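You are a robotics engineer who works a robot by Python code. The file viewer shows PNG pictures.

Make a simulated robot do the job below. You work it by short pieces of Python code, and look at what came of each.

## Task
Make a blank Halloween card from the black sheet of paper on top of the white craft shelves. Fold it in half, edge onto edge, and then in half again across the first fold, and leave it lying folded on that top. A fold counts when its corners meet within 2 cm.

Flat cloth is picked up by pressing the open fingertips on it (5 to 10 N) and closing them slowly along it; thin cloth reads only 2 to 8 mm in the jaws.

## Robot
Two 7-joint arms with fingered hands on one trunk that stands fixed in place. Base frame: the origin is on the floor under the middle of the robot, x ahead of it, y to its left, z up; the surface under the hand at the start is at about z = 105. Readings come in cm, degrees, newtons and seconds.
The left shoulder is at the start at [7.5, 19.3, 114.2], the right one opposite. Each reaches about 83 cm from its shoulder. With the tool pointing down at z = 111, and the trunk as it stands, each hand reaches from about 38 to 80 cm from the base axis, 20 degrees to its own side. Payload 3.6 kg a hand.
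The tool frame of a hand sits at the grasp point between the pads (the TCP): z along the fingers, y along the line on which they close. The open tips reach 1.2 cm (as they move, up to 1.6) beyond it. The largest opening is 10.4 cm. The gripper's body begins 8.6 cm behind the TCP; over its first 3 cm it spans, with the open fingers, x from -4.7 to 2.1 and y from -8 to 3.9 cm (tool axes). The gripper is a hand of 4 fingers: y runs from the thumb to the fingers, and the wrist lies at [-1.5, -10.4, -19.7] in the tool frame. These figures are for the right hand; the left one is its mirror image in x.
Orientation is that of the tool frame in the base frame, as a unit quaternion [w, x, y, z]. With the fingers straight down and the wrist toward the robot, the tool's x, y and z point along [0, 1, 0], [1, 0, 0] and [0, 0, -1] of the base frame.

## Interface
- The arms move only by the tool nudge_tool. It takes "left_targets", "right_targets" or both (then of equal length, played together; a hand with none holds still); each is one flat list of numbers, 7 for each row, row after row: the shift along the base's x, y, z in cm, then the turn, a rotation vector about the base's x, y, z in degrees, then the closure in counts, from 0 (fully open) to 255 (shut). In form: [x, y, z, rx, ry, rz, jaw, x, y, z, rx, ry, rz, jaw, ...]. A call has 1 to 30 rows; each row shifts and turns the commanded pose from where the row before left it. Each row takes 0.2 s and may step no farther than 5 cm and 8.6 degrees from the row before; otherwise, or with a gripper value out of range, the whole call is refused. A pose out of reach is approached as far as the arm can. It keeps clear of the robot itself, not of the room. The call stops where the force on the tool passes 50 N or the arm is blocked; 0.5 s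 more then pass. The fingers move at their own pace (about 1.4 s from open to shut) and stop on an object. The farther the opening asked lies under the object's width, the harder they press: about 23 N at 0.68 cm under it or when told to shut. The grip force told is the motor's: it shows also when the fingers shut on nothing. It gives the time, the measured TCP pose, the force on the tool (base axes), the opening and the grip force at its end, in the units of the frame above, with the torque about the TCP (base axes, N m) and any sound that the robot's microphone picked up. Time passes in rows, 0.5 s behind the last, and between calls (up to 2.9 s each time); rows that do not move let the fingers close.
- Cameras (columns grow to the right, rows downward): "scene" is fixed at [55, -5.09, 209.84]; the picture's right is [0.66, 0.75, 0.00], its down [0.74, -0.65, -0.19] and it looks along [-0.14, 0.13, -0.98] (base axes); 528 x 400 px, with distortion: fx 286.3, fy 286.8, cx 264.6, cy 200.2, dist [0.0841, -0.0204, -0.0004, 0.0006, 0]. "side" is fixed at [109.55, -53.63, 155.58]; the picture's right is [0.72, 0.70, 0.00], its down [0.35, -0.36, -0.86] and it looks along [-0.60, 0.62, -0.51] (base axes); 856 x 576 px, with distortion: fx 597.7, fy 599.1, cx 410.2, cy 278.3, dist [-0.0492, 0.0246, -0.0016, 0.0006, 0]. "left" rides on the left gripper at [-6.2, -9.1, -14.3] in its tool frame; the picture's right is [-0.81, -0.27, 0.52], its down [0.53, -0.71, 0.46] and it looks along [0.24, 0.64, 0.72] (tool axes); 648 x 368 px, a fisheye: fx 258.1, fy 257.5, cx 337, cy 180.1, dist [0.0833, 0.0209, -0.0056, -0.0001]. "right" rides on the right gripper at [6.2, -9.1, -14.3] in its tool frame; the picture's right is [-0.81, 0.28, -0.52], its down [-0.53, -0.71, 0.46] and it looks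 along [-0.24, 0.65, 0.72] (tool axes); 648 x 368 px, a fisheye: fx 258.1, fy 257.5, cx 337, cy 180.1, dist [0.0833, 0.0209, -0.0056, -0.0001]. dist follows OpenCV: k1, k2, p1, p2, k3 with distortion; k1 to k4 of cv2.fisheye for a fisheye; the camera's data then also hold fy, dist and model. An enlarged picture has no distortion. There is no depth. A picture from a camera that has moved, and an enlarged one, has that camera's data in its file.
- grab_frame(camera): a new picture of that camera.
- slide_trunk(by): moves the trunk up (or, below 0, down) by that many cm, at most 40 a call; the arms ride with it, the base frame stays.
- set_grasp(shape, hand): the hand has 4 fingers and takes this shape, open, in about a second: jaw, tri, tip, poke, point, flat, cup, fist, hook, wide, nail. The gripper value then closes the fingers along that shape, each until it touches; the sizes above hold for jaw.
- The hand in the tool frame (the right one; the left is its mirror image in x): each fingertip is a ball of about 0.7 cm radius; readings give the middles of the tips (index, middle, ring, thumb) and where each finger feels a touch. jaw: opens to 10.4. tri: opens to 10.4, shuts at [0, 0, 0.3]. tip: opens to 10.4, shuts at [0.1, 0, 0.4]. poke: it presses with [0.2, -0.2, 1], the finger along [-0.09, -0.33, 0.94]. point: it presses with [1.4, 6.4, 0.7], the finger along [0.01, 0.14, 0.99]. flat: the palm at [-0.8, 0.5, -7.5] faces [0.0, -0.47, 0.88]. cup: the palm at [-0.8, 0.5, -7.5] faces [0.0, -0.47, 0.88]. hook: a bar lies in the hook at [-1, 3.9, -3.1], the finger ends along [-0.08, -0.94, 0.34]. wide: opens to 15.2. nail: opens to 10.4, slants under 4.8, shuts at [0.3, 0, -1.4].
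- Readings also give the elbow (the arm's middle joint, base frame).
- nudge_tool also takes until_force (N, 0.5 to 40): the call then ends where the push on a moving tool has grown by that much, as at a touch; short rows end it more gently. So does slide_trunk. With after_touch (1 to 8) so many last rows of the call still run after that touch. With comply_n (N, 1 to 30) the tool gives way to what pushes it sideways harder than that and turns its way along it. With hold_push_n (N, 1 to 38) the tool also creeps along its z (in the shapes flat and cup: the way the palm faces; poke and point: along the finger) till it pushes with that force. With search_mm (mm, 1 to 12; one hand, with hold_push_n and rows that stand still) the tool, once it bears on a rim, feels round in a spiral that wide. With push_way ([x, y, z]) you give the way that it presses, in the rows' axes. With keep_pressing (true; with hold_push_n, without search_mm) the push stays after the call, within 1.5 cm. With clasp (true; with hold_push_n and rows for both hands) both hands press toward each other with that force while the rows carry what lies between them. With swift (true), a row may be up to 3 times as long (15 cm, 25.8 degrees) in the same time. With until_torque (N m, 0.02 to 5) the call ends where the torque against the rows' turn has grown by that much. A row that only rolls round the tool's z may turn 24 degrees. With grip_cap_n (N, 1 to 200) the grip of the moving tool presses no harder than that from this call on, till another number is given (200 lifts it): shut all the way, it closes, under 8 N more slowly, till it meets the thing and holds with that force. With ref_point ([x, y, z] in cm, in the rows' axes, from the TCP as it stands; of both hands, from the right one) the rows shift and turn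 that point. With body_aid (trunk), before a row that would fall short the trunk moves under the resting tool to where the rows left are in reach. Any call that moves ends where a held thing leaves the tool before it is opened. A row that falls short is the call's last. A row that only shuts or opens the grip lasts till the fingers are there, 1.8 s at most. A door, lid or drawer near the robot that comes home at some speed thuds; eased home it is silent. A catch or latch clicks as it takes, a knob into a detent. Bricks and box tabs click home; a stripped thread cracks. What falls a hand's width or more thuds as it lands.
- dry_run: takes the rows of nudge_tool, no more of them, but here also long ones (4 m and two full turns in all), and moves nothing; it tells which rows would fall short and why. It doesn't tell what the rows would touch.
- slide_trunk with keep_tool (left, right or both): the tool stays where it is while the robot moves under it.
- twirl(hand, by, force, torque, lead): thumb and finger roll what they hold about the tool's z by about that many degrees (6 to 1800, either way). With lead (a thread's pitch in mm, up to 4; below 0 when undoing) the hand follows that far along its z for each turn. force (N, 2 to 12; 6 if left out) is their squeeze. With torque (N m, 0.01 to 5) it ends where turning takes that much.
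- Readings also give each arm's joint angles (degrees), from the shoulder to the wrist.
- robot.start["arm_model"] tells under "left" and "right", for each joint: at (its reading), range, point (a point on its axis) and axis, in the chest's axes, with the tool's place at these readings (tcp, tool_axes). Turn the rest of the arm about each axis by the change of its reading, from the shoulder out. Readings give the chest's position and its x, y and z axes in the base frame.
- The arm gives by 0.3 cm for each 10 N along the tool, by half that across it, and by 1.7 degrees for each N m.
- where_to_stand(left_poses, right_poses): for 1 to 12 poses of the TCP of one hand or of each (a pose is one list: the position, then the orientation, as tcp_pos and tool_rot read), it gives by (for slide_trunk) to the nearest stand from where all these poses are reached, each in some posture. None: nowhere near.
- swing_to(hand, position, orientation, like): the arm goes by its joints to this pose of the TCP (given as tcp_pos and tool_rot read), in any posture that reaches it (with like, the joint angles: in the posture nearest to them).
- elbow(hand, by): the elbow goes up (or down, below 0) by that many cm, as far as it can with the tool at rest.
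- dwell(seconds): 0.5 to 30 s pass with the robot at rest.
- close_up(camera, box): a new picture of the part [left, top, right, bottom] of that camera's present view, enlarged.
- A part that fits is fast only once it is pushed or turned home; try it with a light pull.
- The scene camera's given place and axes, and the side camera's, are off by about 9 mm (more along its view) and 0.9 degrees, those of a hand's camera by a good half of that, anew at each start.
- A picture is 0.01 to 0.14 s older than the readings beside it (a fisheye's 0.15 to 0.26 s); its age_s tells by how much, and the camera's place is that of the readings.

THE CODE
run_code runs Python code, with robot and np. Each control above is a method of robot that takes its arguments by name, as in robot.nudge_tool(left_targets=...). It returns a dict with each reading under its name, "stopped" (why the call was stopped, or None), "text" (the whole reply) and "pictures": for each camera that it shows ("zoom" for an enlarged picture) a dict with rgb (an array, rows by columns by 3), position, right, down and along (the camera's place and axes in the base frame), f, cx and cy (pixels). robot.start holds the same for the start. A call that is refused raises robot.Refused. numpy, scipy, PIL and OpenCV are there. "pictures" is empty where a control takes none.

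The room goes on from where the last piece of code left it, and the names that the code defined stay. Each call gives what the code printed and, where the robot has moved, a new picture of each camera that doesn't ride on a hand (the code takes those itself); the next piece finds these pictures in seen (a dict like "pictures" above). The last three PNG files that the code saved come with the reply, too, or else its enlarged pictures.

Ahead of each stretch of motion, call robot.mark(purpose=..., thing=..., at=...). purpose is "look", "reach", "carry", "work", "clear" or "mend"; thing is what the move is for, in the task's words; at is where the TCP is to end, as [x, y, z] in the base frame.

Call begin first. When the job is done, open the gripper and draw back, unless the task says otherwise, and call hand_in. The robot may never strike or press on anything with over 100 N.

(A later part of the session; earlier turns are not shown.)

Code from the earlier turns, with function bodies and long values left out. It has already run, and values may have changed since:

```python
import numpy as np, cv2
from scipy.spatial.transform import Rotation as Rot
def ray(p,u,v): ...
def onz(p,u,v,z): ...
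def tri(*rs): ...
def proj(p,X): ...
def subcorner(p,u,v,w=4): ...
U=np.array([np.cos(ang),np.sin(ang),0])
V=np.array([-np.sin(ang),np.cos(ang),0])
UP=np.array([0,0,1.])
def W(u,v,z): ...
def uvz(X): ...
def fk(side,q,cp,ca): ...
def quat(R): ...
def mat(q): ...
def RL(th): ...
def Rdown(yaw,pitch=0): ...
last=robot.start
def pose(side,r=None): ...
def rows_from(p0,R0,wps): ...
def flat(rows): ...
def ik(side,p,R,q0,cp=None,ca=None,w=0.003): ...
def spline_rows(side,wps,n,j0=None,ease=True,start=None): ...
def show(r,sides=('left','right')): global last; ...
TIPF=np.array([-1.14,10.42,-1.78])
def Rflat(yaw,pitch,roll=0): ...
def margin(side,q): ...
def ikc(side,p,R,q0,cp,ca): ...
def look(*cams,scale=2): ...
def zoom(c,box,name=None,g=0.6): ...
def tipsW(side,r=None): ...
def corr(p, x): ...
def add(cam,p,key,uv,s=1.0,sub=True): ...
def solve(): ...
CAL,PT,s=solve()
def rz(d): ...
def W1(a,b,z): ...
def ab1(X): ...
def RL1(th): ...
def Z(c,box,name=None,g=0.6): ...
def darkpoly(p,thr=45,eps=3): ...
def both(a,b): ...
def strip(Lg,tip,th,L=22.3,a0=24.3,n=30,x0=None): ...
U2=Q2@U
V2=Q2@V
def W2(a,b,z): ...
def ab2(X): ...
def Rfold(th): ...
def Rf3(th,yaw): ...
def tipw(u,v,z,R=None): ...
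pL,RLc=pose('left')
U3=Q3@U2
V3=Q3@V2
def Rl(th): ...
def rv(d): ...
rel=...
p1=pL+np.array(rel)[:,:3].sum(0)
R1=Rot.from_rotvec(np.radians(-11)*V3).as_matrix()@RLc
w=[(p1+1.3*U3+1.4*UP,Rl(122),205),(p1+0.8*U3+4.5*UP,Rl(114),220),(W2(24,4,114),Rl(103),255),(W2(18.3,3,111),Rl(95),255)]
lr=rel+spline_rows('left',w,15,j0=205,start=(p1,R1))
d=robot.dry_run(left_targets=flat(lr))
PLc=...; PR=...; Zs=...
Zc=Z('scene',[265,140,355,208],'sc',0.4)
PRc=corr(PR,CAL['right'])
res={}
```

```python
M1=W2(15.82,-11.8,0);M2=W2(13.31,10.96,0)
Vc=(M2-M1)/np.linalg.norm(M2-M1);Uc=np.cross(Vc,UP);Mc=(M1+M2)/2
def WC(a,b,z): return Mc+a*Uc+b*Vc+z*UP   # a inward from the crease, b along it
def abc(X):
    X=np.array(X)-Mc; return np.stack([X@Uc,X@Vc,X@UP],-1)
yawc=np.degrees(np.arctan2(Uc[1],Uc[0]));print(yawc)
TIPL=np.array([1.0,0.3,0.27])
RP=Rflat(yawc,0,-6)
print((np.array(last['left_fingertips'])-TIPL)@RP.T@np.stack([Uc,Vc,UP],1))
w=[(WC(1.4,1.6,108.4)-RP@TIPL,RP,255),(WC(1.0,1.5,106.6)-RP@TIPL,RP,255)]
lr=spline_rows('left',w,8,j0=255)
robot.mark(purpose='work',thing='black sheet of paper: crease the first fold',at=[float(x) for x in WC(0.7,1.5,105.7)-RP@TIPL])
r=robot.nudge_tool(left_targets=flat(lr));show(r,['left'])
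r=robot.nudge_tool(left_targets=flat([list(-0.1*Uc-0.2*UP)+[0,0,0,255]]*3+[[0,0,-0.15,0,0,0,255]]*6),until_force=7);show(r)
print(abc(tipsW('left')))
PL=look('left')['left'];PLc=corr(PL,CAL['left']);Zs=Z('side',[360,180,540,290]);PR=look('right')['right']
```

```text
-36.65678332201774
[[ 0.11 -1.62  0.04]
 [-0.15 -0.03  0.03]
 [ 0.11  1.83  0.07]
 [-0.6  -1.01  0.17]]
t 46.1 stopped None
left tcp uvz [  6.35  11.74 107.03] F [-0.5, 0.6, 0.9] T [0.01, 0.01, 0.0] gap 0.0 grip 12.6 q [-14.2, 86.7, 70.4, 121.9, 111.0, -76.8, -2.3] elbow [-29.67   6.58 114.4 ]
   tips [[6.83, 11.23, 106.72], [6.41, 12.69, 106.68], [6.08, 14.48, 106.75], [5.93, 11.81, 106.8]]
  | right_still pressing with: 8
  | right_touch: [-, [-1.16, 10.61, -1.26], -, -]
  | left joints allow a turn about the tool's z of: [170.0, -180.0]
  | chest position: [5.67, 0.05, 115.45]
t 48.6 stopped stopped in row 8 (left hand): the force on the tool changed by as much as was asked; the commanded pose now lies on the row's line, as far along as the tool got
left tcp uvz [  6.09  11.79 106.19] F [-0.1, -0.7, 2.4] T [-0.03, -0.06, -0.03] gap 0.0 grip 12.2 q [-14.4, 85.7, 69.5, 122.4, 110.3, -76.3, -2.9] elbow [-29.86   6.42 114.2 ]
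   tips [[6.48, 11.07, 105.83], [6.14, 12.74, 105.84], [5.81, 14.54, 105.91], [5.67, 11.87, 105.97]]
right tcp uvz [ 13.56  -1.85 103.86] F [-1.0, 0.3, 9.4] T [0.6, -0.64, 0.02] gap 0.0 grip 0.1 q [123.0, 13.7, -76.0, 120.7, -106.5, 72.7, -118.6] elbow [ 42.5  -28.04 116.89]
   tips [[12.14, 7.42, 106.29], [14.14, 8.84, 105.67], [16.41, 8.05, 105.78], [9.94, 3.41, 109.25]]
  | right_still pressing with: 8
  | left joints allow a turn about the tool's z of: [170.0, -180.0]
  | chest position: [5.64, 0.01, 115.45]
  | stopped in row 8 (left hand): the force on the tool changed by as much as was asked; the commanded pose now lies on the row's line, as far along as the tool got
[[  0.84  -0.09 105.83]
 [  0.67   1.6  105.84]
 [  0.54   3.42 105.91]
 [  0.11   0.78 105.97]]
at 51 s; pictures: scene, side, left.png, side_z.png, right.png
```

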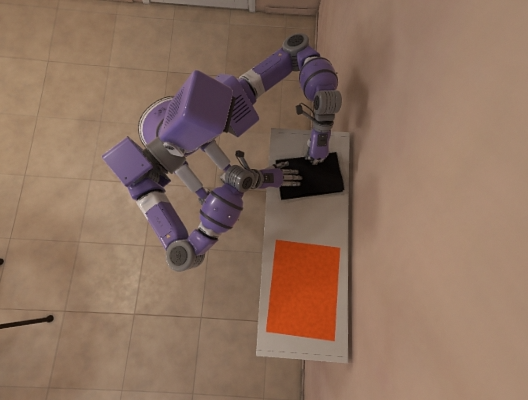

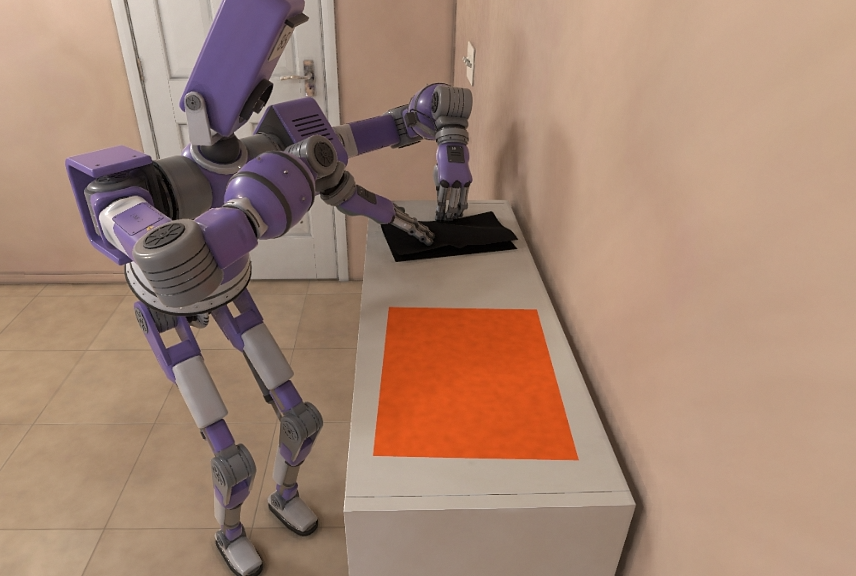

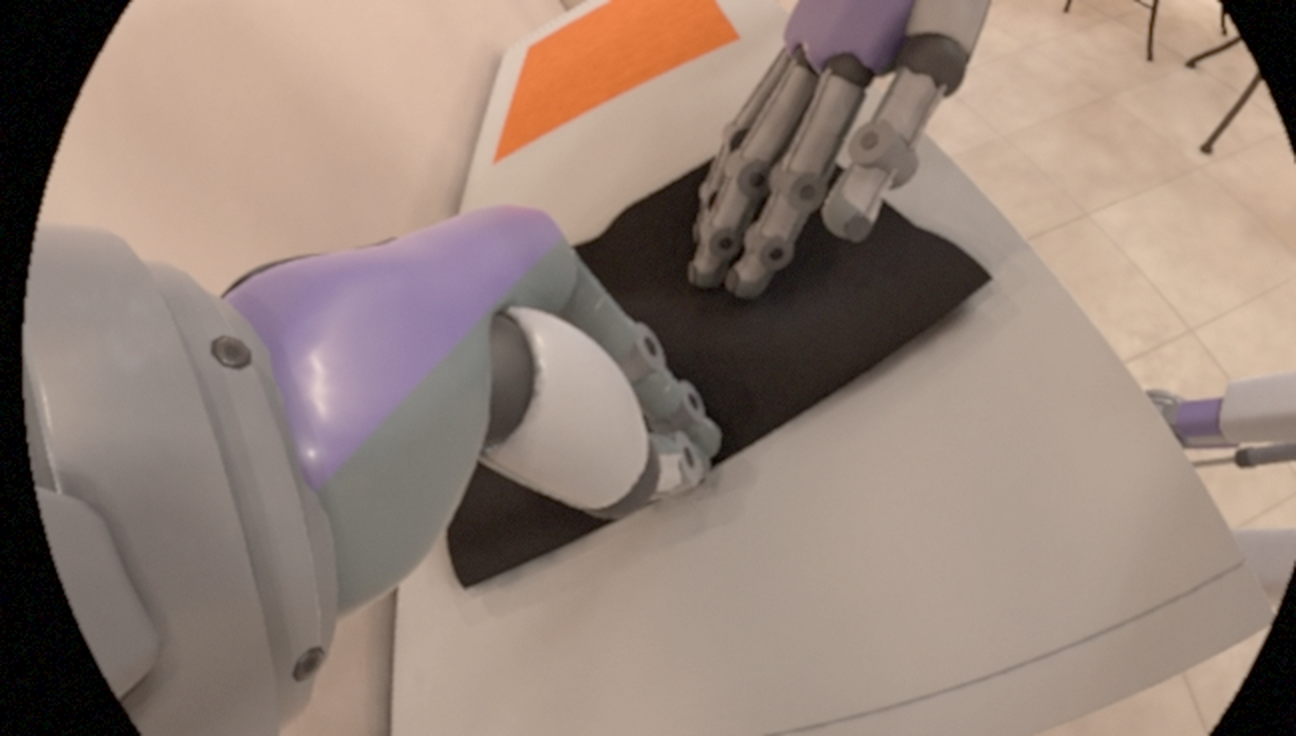

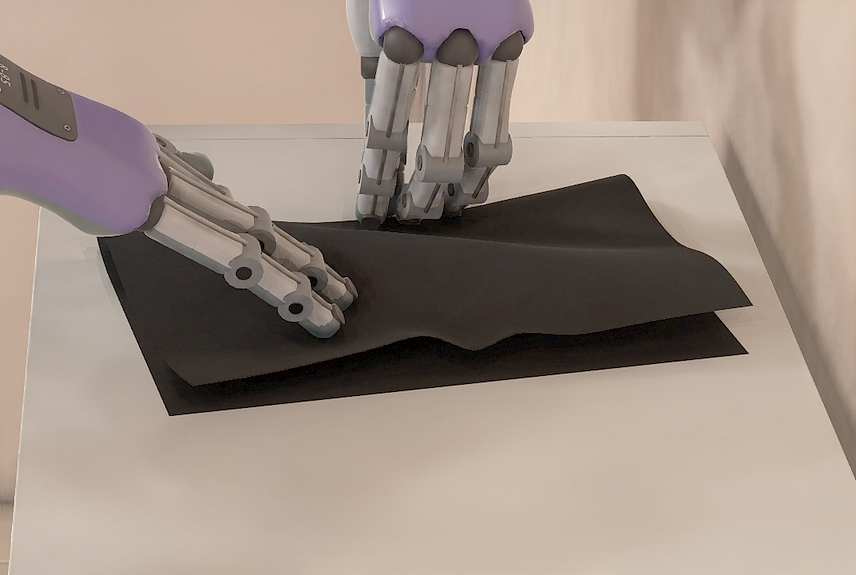

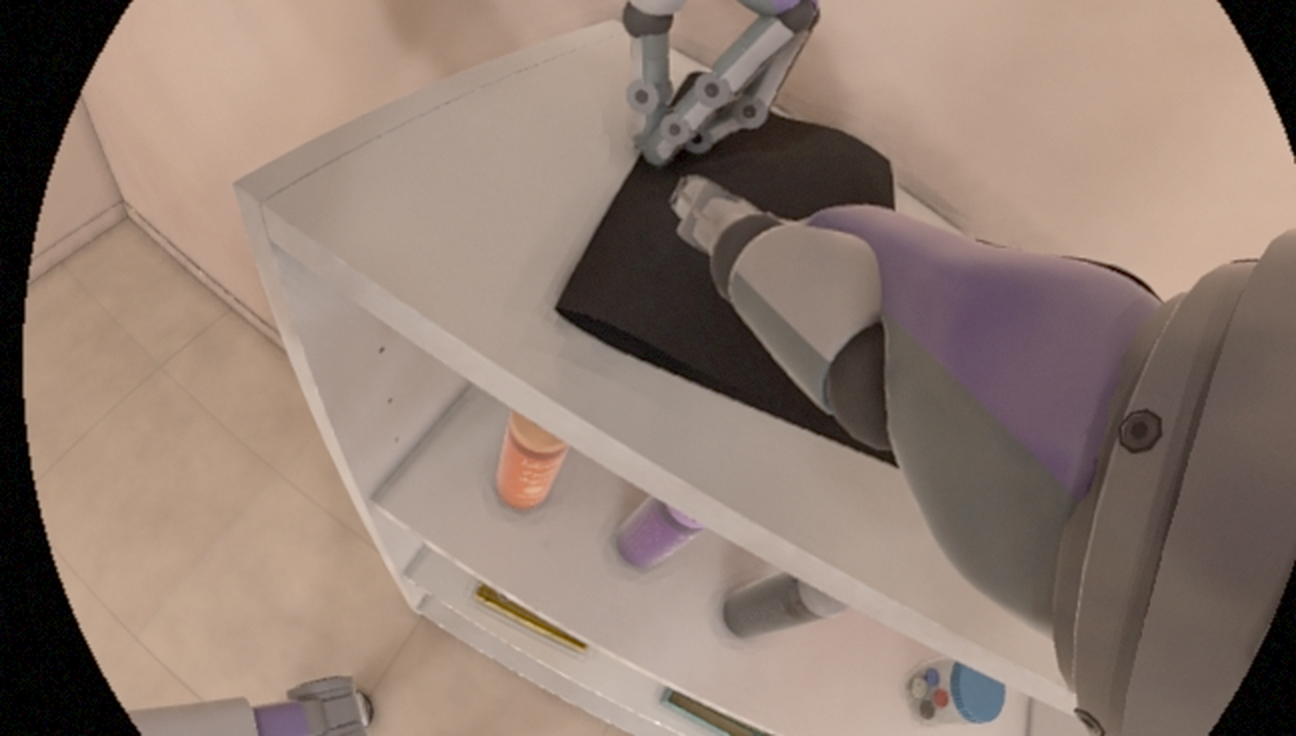

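```python
Zc=Z('scene',[265,140,355,208],'sc',0.4);PRc=corr(PR,CAL['right'])
Cn=onz(Zs,*subcorner(Zs,748,353),105.02);Dn=onz(Zs,*subcorner(Zs,170,415),105.02)
print('C',ab2(Cn),'D',ab2(Dn))
vb=(Cn-Dn)/np.linalg.norm(Cn-Dn);ub=np.cross(vb,UP);print('bottom yaw in frame 2',np.degrees(np.arctan2(ub@V2,ub@U2)))
def inb(X): X=np.array(X)-(Cn+Dn)/2; return np.stack([X@ub,X@vb,X@UP],-1)
Xf=tri(ray(PRc,556/2,309/2),ray(PLc,991/2,277/2))[0];print('front apex',inb(Xf))
Xb=tri(ray(Zs,625,175),ray(PLc,465/2,587/2));print('back apex',inb(Xb[0]),Xb[1])
for uv in [(716,464),(740,449),(610,520)]: print('crease',inb(onz(PLc,uv[0]/2,uv[1]/2,105.15)))
print('left tips',inb(tipsW('left')),'right tips',inb(tipsW('right')))
ZR=Z('right',[260,20,460,240],'rz',0.4)
```

```text
C [ 27.83  12.8  105.02] D [ 31.52  -9.83 105.02]
bottom yaw in frame 2 9.263714951234952
front apex [-15.03 -11.48   0.77]
back apex [-15.24  11.64   0.8 ] [0.12685257776388667, 0.12685257776387893]
crease [-15.39   0.17   0.13]
crease [-15.35  -0.83   0.13]
crease [-15.27   4.67   0.13]
left tips [[-14.39   0.42   0.81]
 [-14.46   2.12   0.82]
 [-14.5    3.94   0.89]
 [-15.07   1.33   0.95]] right tips [[ -9.37  -4.08   1.27]
 [ -7.17  -2.99   0.65]
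 [ -5.06  -4.13   0.76]
 [-12.17  -7.7    4.23]]
at 54 s; pictures: sc.png, rz.png
```

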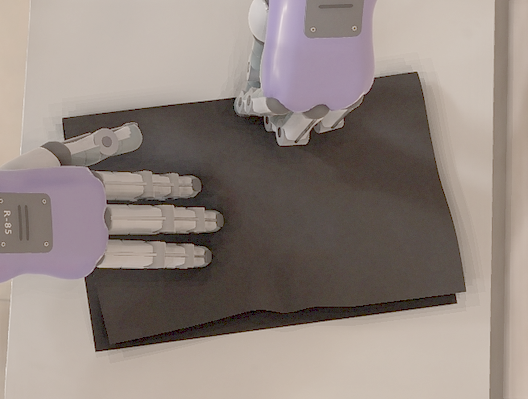

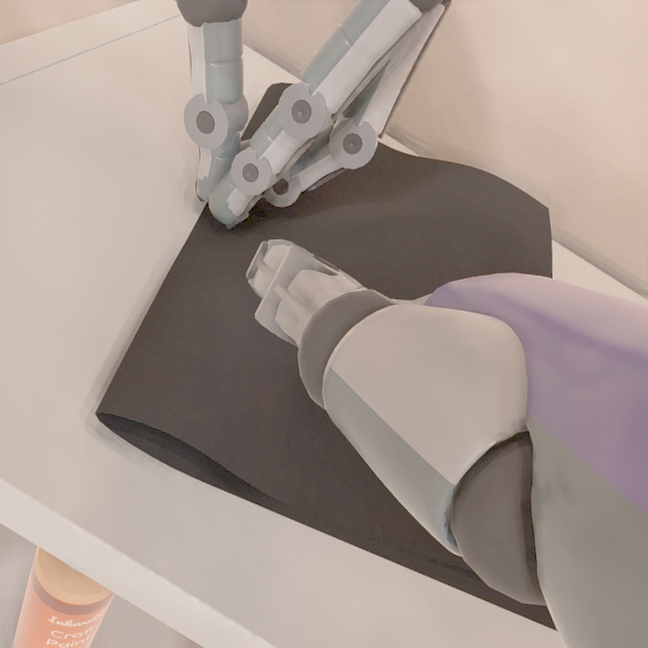

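```python
Mc=(Cn+Dn)/2-15.3*ub;Mc[2]=0;Uc=ub.copy();Vc=vb.copy();Uc[2]=0;Vc[2]=0
yawV=np.degrees(np.arctan2(Vc[1],Vc[0]));print(yawV)
pR,RR=pose('right');t0=pR+RR@TIPF
for yaw,pitch in [(56,0),(56,10),(56,20),(66,10),(70,20)]:
    R=Rflat(yaw,pitch,0)
    w=[(t0+2*UP-RR@TIPF,RR,0),(WC(3,-3,108.2)-R@TIPF,R,0),(WC(0.5,-2.8,105.7)-R@TIPF,R,0),(WC(0.5,-7,105.7)-R@TIPF,R,0),(WC(0.5,-11.2,105.7)-R@TIPF,R,0),(WC(0.5,-11.2,108)-R@TIPF,R,0)]
    print(yaw,pitch,robot.dry_run(right_targets=flat(rows_from(pR,RR,w)))['text'].split('\n')[0][:200])
    q=np.array(last['right_joint angles'])
    for ww in w[2:5]:
        q,e=ik('right',ww[0],ww[1],q); pts=fk('right',q,last['chest position'],last['chest axes'])[2]
    print('   ',q.round(0),round(e,2),'wrist',pts[5],'cam',ww[0]+ww[1]@np.array([6.2,-9.1,-14.3]))
```

```text
56.31371495123495
56 0 right hand would fall short: row 6 (row 6: the arm would meet the robot's body; short by 1.5 cm and 0.0 degrees; the last pose is in reach with the trunk moved by 10.0 cm; with body_aid the robot look
    [ 131.    7.  -75.  138. -106.   84. -102.] 0.0 wrist [ 20.27   2.5  123.64] cam [ 14.64   7.93 118.22]
56 10 every row is in reach
    [ 134.    4.  -72.  129.  -92.   87. -109.] 0.0 wrist [ 22.19   5.35 126.99] cam [ 16.02   9.98 121.42]
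56 20 every row is in reach
    [ 135.    0.  -70.  118.  -83.   93. -115.] 0.0 wrist [ 24.41   8.63 129.7 ] cam [ 17.69  12.45 124.14]
66 10 every row is in reach
    [ 131.    9.  -71.  128.  -91.   84. -124.] 0.0 wrist [ 24.88   3.93 126.99] cam [ 18.     7.42 121.42]
70 20 every row is in reach
    [ 131.    4.  -69.  117.  -82.   92. -134.] 0.0 wrist [ 27.37   7.22 129.7 ] cam [ 19.93   9.3  124.14]
at 59 s; pictures: scene, side
```

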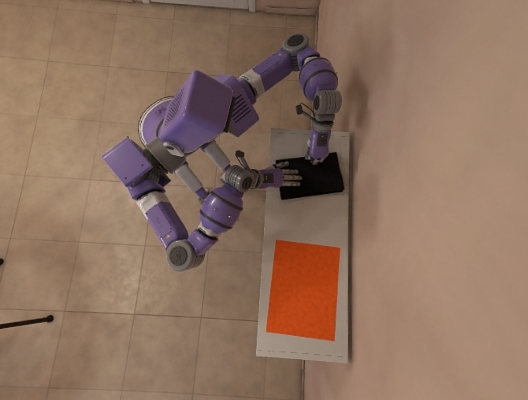

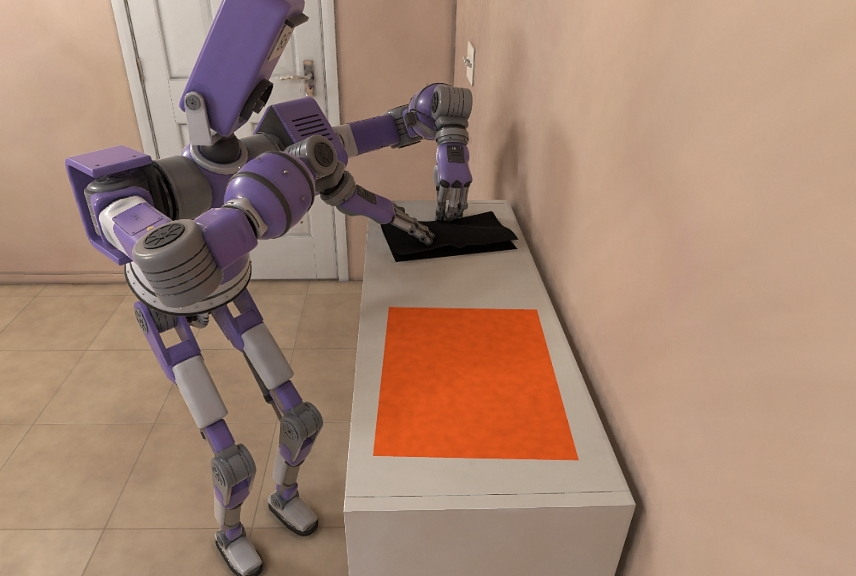

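```python
robot.mark(purpose='work',thing='black sheet of paper: crease the first fold',at=[float(x) for x in pose('left')[0]])
r=robot.nudge_tool(left_targets=flat([[0,0,0,0,0,0,255]]*4),hold_push_n=12,push_way=[0,0,-1],keep_pressing=True);show(r,['left'])
pR,RR=pose('right');t0=pR+RR@TIPF
RC=Rflat(60,9,0)
w=[(t0+1.8*UP-RR@TIPF,RR,0),(WC(4,-3.3,108.6)-Rflat(57,5,4)@TIPF,Rflat(57,5,4),0),(WC(0.9,-2.6,107.0)-RC@TIPF,RC,0)]
rr=spline_rows('right',w,11)
robot.mark(purpose='reach',thing='fold line of the black sheet',at=[float(x) for x in w[-1][0]])
r=robot.nudge_tool(right_targets=flat(rr));show(r)
PL=look('left')['left'];PLc=corr(PL,CAL['left']);Zs=Z('side',[360,180,540,290]);Zc=Z('scene',[265,140,355,208],'sc',0.4)
```

```text
t 60.8 stopped None
left tcp uvz [  6.15  11.81 106.2 ] F [-1.9, -0.9, 14.0] T [0.03, 0.01, 0.01] gap 0.0 grip 12.3 q [-14.4, 85.4, 69.3, 122.7, 110.0, -76.0, -3.0] elbow [-29.91   6.03 114.09]
   tips [[6.55, 11.1, 105.84], [6.06, 12.68, 105.89], [5.88, 14.56, 105.94], [5.85, 11.85, 106.03]]
  | left_mean force: [-0.46, -1.21, 9.95]
  | left_still pressing with: 12
  | right_mean force: [-0.15, -0.07, 7.61]
  | right_still pressing with: 8
  | left joints allow a turn about the tool's z of: [170.0, -180.0]
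  | chest position: [5.69, -0.05, 115.5]
t 64.1 stopped None
left tcp uvz [  6.16  11.83 106.2 ] F [-2.4, -1.0, 10.0] T [0.09, -0.01, -0.03] gap 0.0 grip 12.1 q [-14.5, 85.4, 69.0, 122.8, 109.9, -75.9, -3.1] elbow [-29.76   6.27 113.92]
   tips [[6.55, 11.12, 105.84], [6.07, 12.7, 105.89], [5.89, 14.58, 105.94], [5.86, 11.87, 106.03]]
right tcp uvz [  8.1   -2.65 106.4 ] F [0.6, -0.1, -0.3] T [0.04, 0.02, 0.01] gap 0.0 grip 0.0 q [134.4, -2.2, -76.1, 108.5, -92.9, 81.8, -125.7] elbow [ 35.8  -22.49 123.35]
   tips [[5.01, 6.43, 106.77], [6.9, 8.08, 106.33], [9.23, 7.66, 106.87], [2.76, 2.69, 109.97]]
  | left_still pressing with: 12
  | right joints allow a turn about the tool's z of: [70.0, -30.0]
  | chest position: [5.55, -0.08, 115.55]
at 64 s; pictures: scene, side, left.png, side_z.png, sc.png
```

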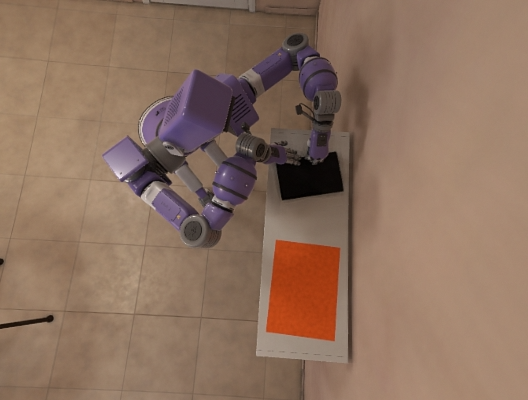

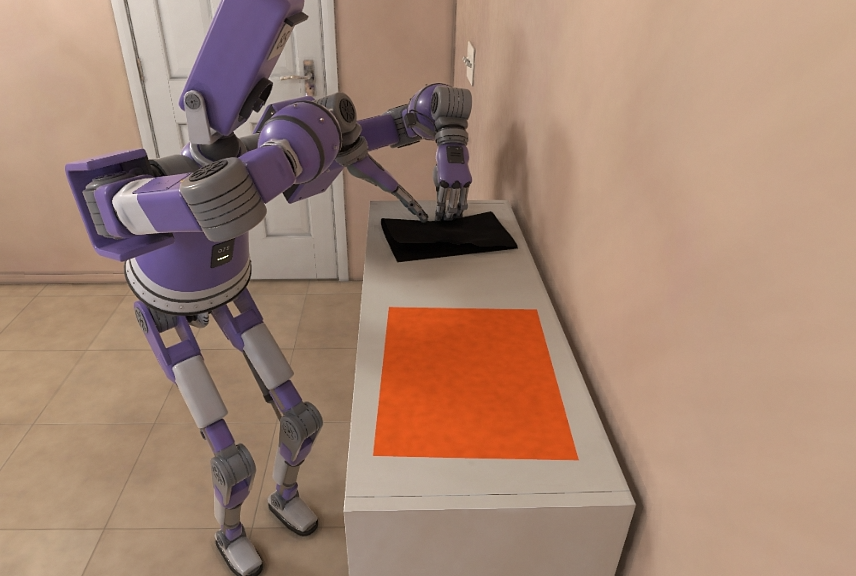

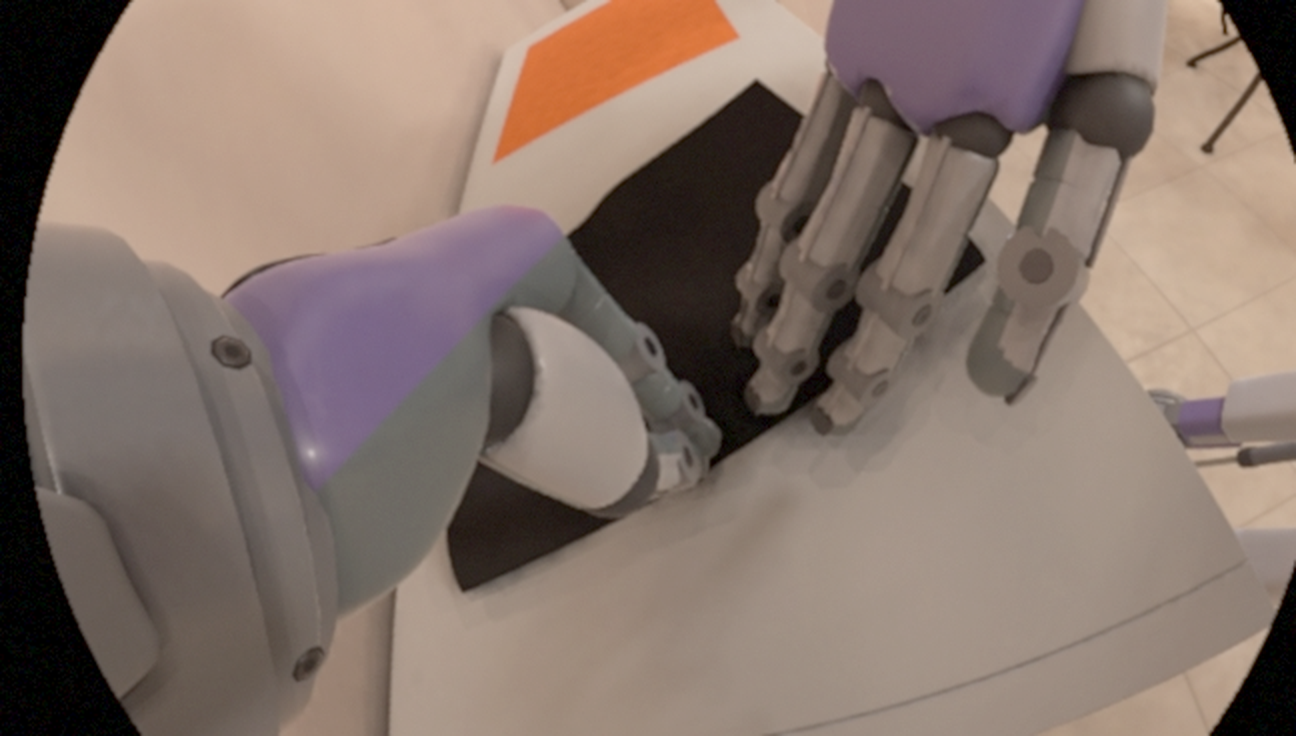

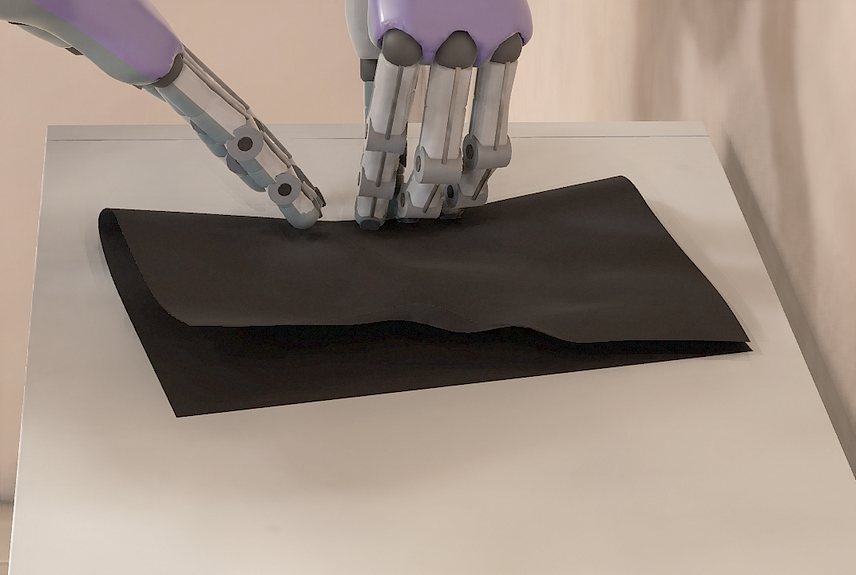

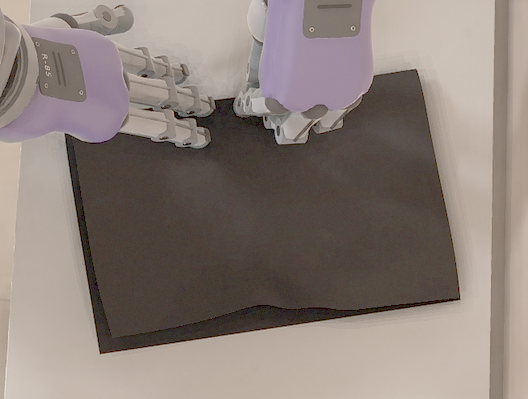

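```python
def bottom_frame(Zs,c,d):
    Cn=onz(Zs,*subcorner(Zs,*c),105.02);Dn=onz(Zs,*subcorner(Zs,*d),105.02)
    vb=(Cn-Dn)/np.linalg.norm(Cn-Dn);vb[2]=0;ub=np.cross(vb,UP)
    M=(Cn+Dn)/2-15.3*ub;M[2]=0
    print('C',uvz(Cn),'D',uvz(Dn),'yaw vs U',np.degrees(np.arctan2(ub@V,ub@U)))
    return M,ub,vb
Mc,Uc,Vc=bottom_frame(Zs,(752,351),(177,417))
print('A',abc(tri(ray(Zc,111,337),ray(Zs,190,326))[0]),'B',abc(tri(ray(Zc,460,297),ray(Zs,749,342))[0]))
print('front apex',abc(tri(ray(PLc,986/2,261/2),ray(Zs,99,216))[0]),'back apex',abc(tri(ray(Zs,622,177),ray(PLc,462/2,591/2))[0]),'crease',abc(onz(PLc,358,233,105.15)))
print('left',abc(tipsW('left')),'right',abc(tipsW('right')))
t=abc(tipsW('right')[1]);dl=(0.45-t[0])*Uc
robot.mark(purpose='work',thing='black sheet of paper: crease the first fold',at=[float(x) for x in pose('right')[0]-8.3*Vc-0.6*UP])
r=robot.nudge_tool(right_targets=flat([list(dl/2-0.15*UP)+[0,0,0,0]]*2+[[0,0,-0.12,0,0,0,0]]*7),until_force=3);show(r,['right'])
print(abc(tipsW('right')))
rows=[[0]*7]*2+[list(-s*Vc)+[0,0,0,0] for s in (0.3,0.5,0.6,0.7,0.7,0.7,0.5)]
r=robot.nudge_tool(right_targets=flat(rows),hold_push_n=4,push_way=[0,0,-1]);show(r)
print(abc(tipsW('right')))
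PL=look('left')['left'];PLc=corr(PL,CAL['left']);Zs=Z('side',[360,180,540,290]);Zc=Z('scene',[265,140,355,208],'sc',0.4)
```

```text
C [ 18.75  24.44 105.02] D [ 22.7    1.87 105.02] yaw vs U 9.930820079992888
A [ 15.04 -10.86 108.62] B [ 15.12  11.4  105.32]
front apex [  0.1  -11.41 106.44] back apex [  0.11  11.64 105.75] crease [ -0.22   0.13 105.15]
left [[  0.99   0.44 105.84]
 [  0.78   2.08 105.89]
 [  0.93   3.96 105.94]
 [  0.44   1.3  106.03]] right [[ -1.34  -3.91 106.77]
 [  0.81  -2.61 106.33]
 [  3.03  -3.43 106.87]
 [ -4.2   -7.21 109.97]]
t 66.4 stopped stopped in row 9 (right hand): the force on the tool changed by as much as was asked; the commanded pose now lies on the row's line, as far along as the tool got
right tcp uvz [  7.66  -2.65 105.68] F [0.1, -0.3, 0.2] T [0.04, -0.01, -0.03] gap 0.0 grip 0.0 q [141.1, -1.5, -81.7, 109.0, -88.9, 74.3, -124.6] elbow [ 35.49 -23.37 125.51]
   tips [[4.57, 6.43, 106.05], [6.34, 8.11, 105.76], [8.79, 7.67, 106.15], [2.32, 2.69, 109.25]]
  | left_still pressing with: 12
  | right joints allow a turn about the tool's z of: [70.0, -30.0]
  | chest position: [5.78, -0.1, 115.29]
  | stopped in row 9 (right hand): the force on the tool changed by as much as was asked; the commanded pose now lies on the row's line, as far along as the tool got
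[[ -1.77  -3.83 106.05]
 [  0.26  -2.49 105.76]
 [  2.59  -3.35 106.15]
 [ -4.63  -7.13 109.25]]
t 68.7 stopped None
left tcp uvz [  6.14  11.84 106.19] F [-2.1, -2.5, 12.7] T [0.1, -0.03, -0.04] gap 0.0 grip 11.6 q [-14.0, 85.4, 69.5, 122.7, 110.2, -76.3, -3.0] elbow [-29.95   5.93 113.71]
   tips [[6.36, 11.08, 105.87], [6.05, 12.71, 105.88], [5.88, 14.59, 105.93], [5.84, 11.88, 106.02]]
right tcp uvz [  8.39  -6.32 105.43] F [1.4, 1.8, 5.1] T [0.41, -0.26, -0.04] gap 0.0 grip 0.1 q [141.3, 3.4, -80.5, 118.8, -89.8, 74.5, -119.3] elbow [ 37.32 -25.2  125.95]
   tips [[5.26, 2.87, 105.82], [7.17, 4.57, 105.69], [9.48, 4.09, 106.12], [3.06, -1.04, 109.09]]
  | left_still pressing with: 12
  | right joints allow a turn about the tool's z of: [20.0, -40.0]
  | chest position: [5.77, -0.09, 115.29]
[[ -1.7   -7.47 105.82]
 [  0.47  -6.12 105.69]
 [  2.66  -6.99 106.12]
 [ -4.55 -10.93 109.09]]
at 69 s; pictures: scene, side, left.png, side_z.png, sc.png
```

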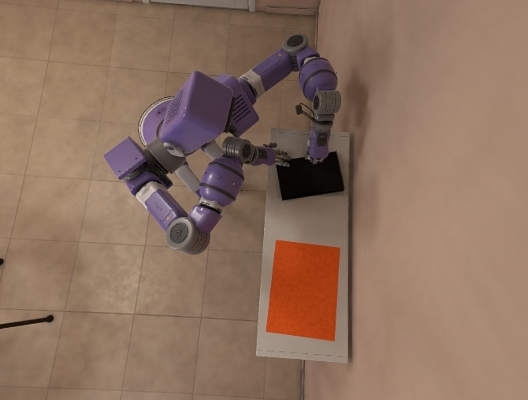

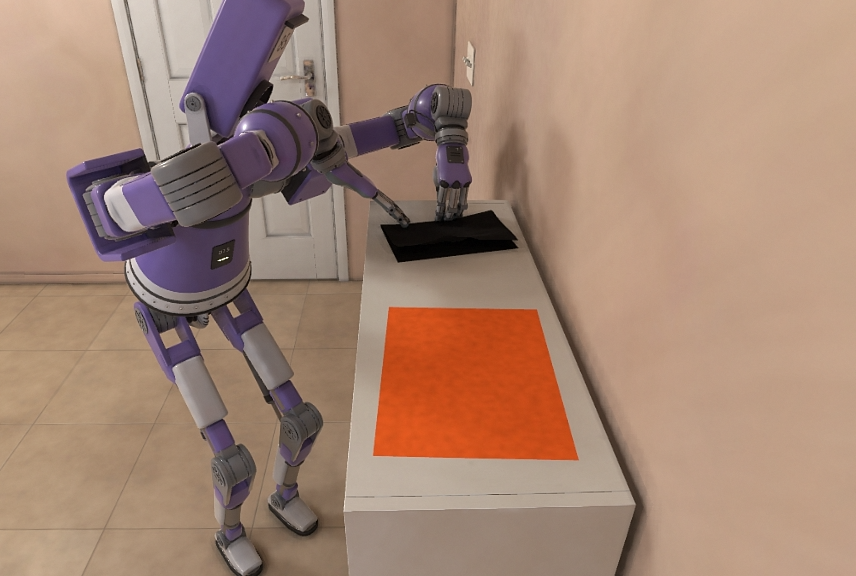

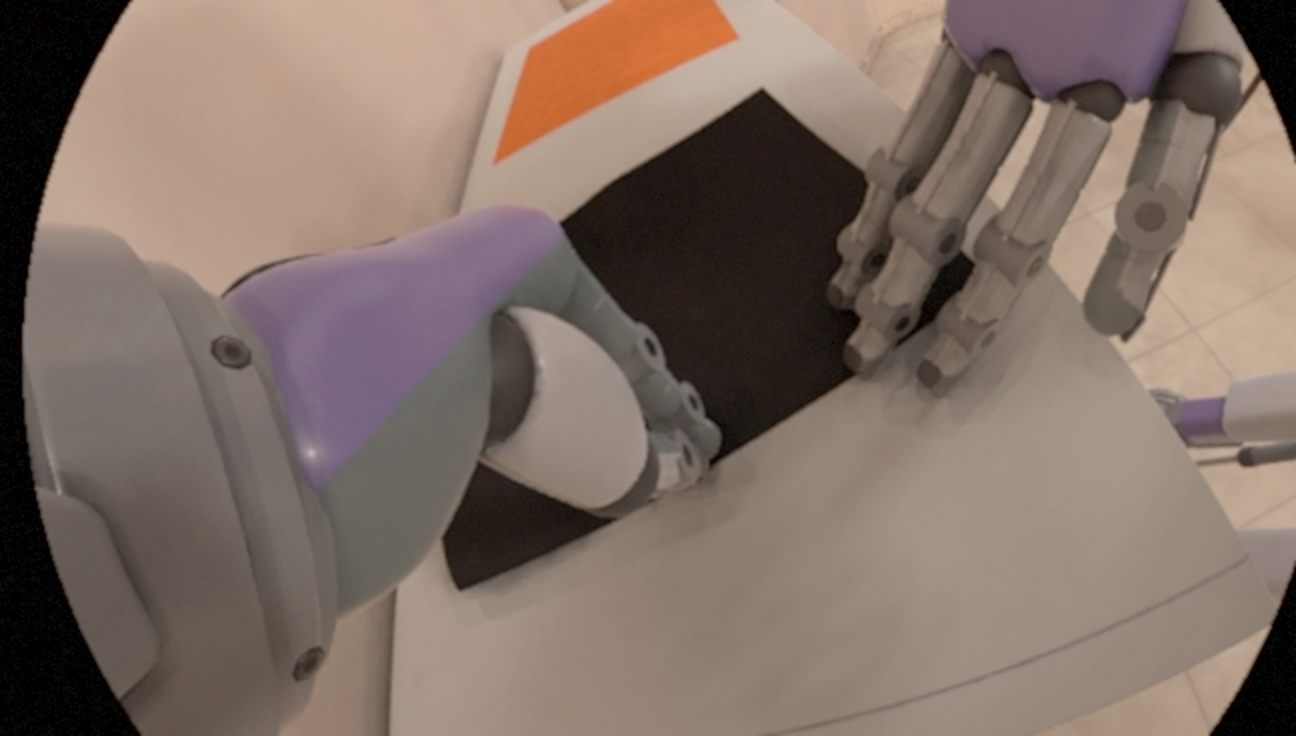

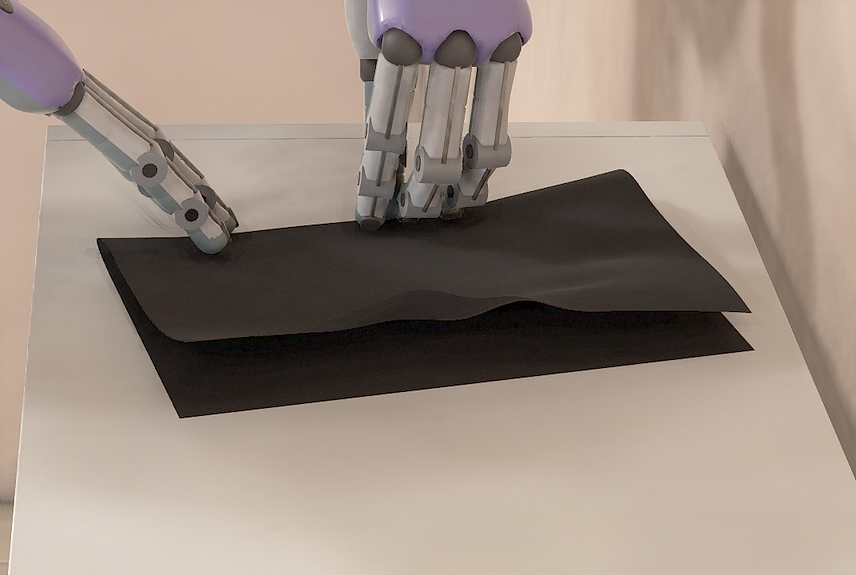

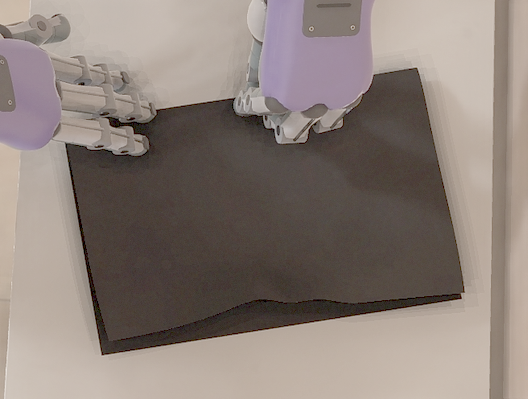

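```python
rows=[list(-s*Vc)+[0,0,0,0] for s in (0.4,0.7,0.8,0.8,0.8,0.7,0.4)]
r=robot.nudge_tool(right_targets=flat(rows),hold_push_n=4.5,push_way=[0,0,-1]);show(r,['right'])
r=robot.nudge_tool(right_targets=flat([[0]*7]*3),hold_push_n=10,push_way=[0,0,-1],keep_pressing=True);show(r,['right'])
print(abc(tipsW('right')))
Zw=Z('scene',[260,20,380,140],'w',0.7);Zw2=Z('side',[390,50,540,200],'w2',0.7)
pts=fk('left',last['left_joint angles'],last['chest position'],last['chest axes'])[2];print(uvz(pts),proj(Zw,pts),proj(Zw2,pts))
Zs=Z('side',[360,180,540,290])
```

```text
t 70.8 stopped None
right tcp uvz [  8.96 -10.84 105.54] F [2.0, 3.5, 4.3] T [0.45, -0.34, 0.0] gap 0.0 grip 0.1 q [141.9, 8.6, -78.1, 128.6, -88.5, 75.5, -114.2] elbow [ 39.24 -27.58 126.39]
   tips [[5.75, -1.81, 106.08], [7.71, -0.1, 105.68], [10.06, -0.43, 106.25], [3.63, -5.55, 109.21]]
  | left_still pressing with: 12
  | right joints allow a turn about the tool's z of: [10.0, -40.0]
  | chest position: [5.76, -0.08, 115.29]
t 71.9 stopped None
right tcp uvz [  9.18 -10.91 105.35] F [-0.2, -0.8, 7.6] T [0.75, -0.56, -0.06] gap 0.0 grip 0.1 q [141.8, 8.9, -78.2, 129.5, -89.6, 75.2, -113.2] elbow [ 39.34 -27.4  126.36]
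   tips [[6.12, -1.81, 105.98], [7.98, 0.02, 105.73], [10.28, -0.51, 106.2], [3.87, -5.67, 109.11]]
  | left_mean force: [-1.94, -0.97, 12.62]
  | left_still pressing with: 12
  | right_mean force: [1.54, 0.65, 7.32]
  | right_still pressing with: 10
  | right_touch: [-, [-1.1, 10.8, -1.34], -, -]
  | right joints allow a turn about the tool's z of: [10.0, -40.0]
  | chest position: [5.74, -0.12, 115.29]
[[ -1.66 -12.22 105.98]
 [  0.48 -10.73 105.73]
 [  2.66 -11.66 106.2 ]
 [ -4.55 -15.64 109.11]]
[[ -4.67 -22.48 114.3 ]
 [ -9.28 -17.49 114.31]
 [-15.99 -10.99 113.77]
 [-29.86   6.13 113.78]
 [-22.34  10.6  117.89]
 [ -4.67  14.23 125.51]
 [ -1.32  14.1  121.15]] [[-92.89 319.15]
 [-42.22 278.79]
 [ 23.1  223.88]
 [186.57 109.61]
 [234.05 149.09]
 [286.98 271.18]
 [276.61 327.17]] [[-306.86  431.57]
 [-205.48  401.81]
 [ -82.1   371.14]
 [ 195.58  298.25]
 [ 275.68  265.4 ]
 [ 375.81  211.54]
 [ 378.27  312.29]]
at 73 s; pictures: scene, side, w.png, w2.png, side_z.png
```

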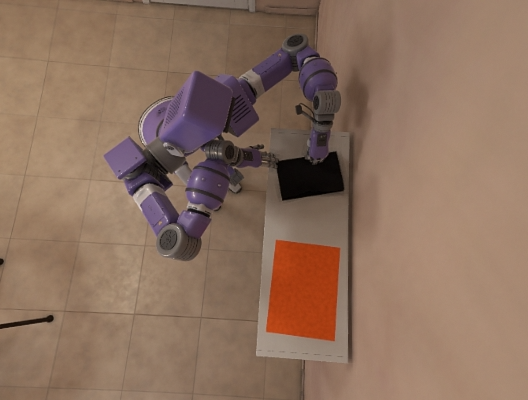

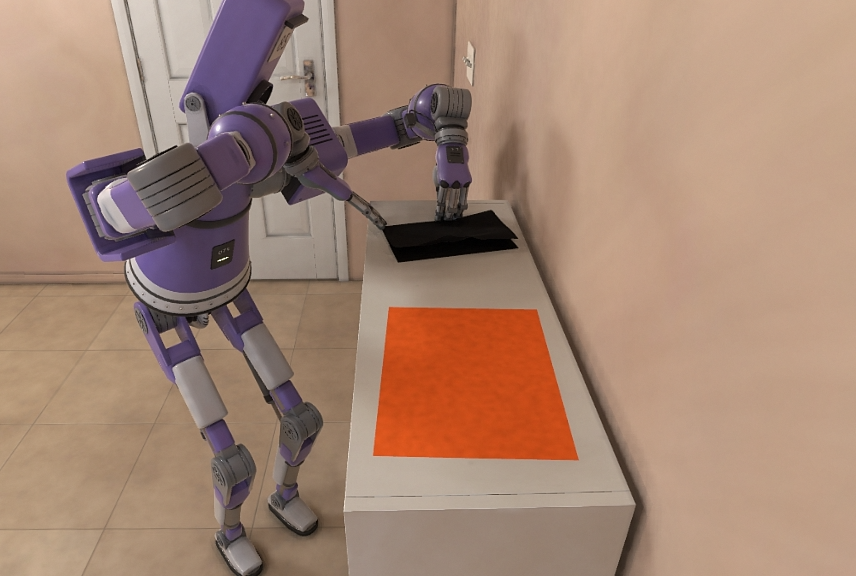

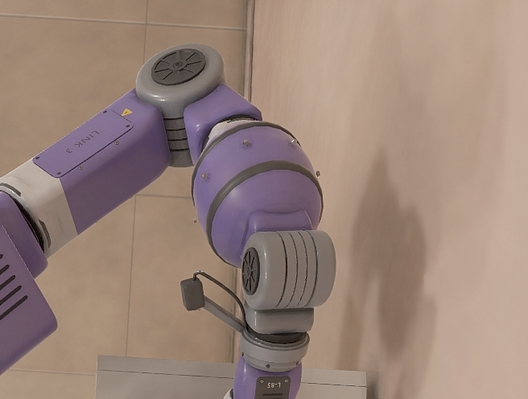

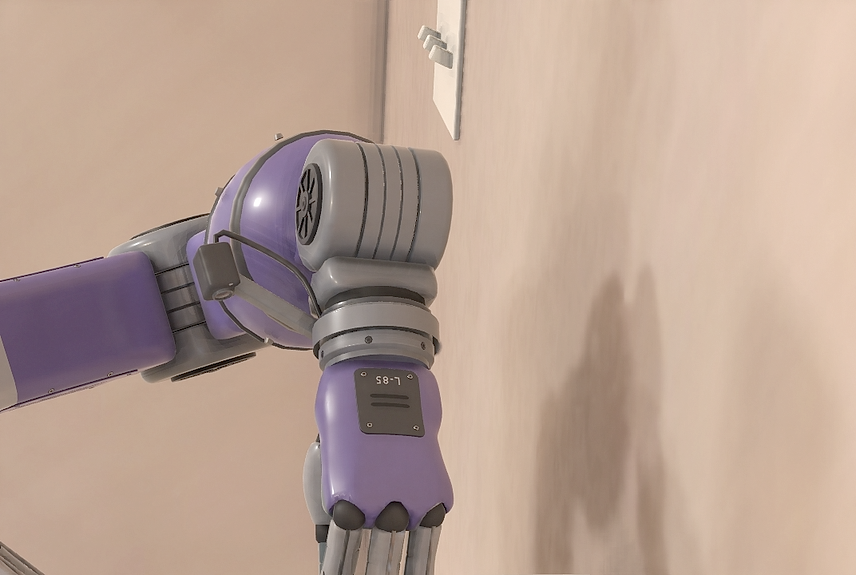

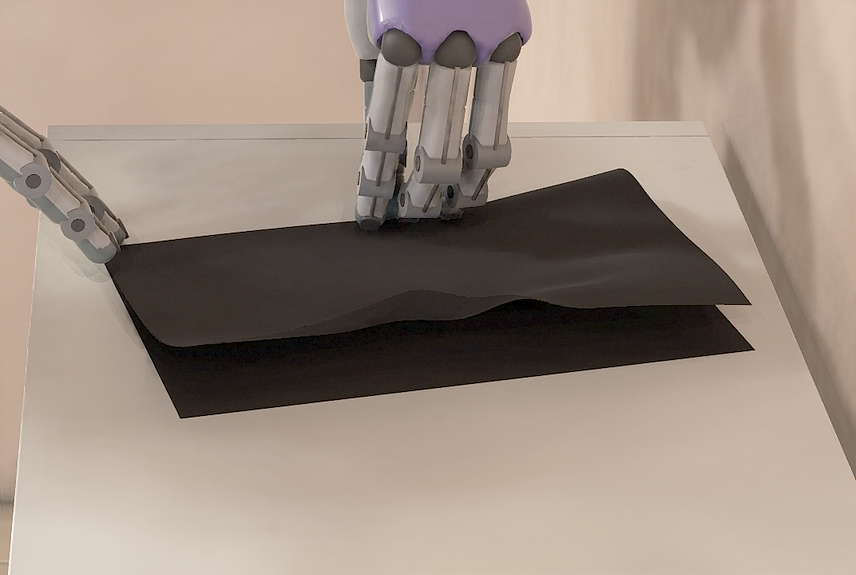

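```python
robot.mark(purpose='work',thing='black sheet of paper: crease the first fold',at=[float(x) for x in pose('left')[0]+7.1*Vc-0.4*Uc])
ss=[0.3,0.5,0.6,0.7,0.8,0.8,0.8,0.8,0.7,0.6,0.5];aa=[0.1,0.1,0.1,0.05,0.05]+[0]*6
rows=[[0,0,0,0,0,0,255]]*3+[list(s*Vc-a*Uc)+[0,0,0,255] for s,a in zip(ss,aa)]
r=robot.nudge_tool(left_targets=flat(rows),hold_push_n=5,push_way=[0,0,-1]);show(r)
print(abc(tipsW('left')))
PL=look('left')['left'];PLc=corr(PL,CAL['left']);Zs=Z('side',[360,180,540,290]);Zc=Z('scene',[265,140,355,208],'sc',0.4)
```

```text
t 75.8 stopped None
left tcp uvz [  4.39  18.64 106.05] F [-1.9, -3.6, 5.7] T [0.01, -0.03, 0.0] gap 0.0 grip 12.0 q [-14.1, 88.1, 66.4, 107.3, 112.9, -78.0, -16.6] elbow [-28.98   7.13 114.63]
   tips [[4.62, 17.88, 105.73], [4.31, 19.51, 105.74], [4.13, 21.29, 105.71], [4.22, 18.75, 105.81]]
right tcp uvz [  9.09 -10.77 105.26] F [2.0, 3.5, 10.6] T [0.9, -0.64, 0.02] gap 0.0 grip 0.1 q [141.6, 8.9, -78.4, 129.6, -90.3, 74.9, -113.1] elbow [ 39.37 -27.64 126.25]
   tips [[5.99, -1.71, 105.87], [7.91, 0.01, 105.66], [10.18, -0.37, 106.17], [3.77, -5.57, 109.06]]
  | right_still pressing with: 10
  | right_touch: [-, [-1.04, 10.66, -1.41], -, -]
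  | left joints allow a turn about the tool's z of: [140.0, -200.0]
  | chest position: [5.79, -0.07, 115.29]
[[  0.25   7.43 105.73]
 [  0.22   9.09 105.74]
 [  0.35  10.87 105.71]
 [  0.01   8.36 105.81]]
at 76 s; pictures: scene, side, left.png, side_z.png, sc.png
```

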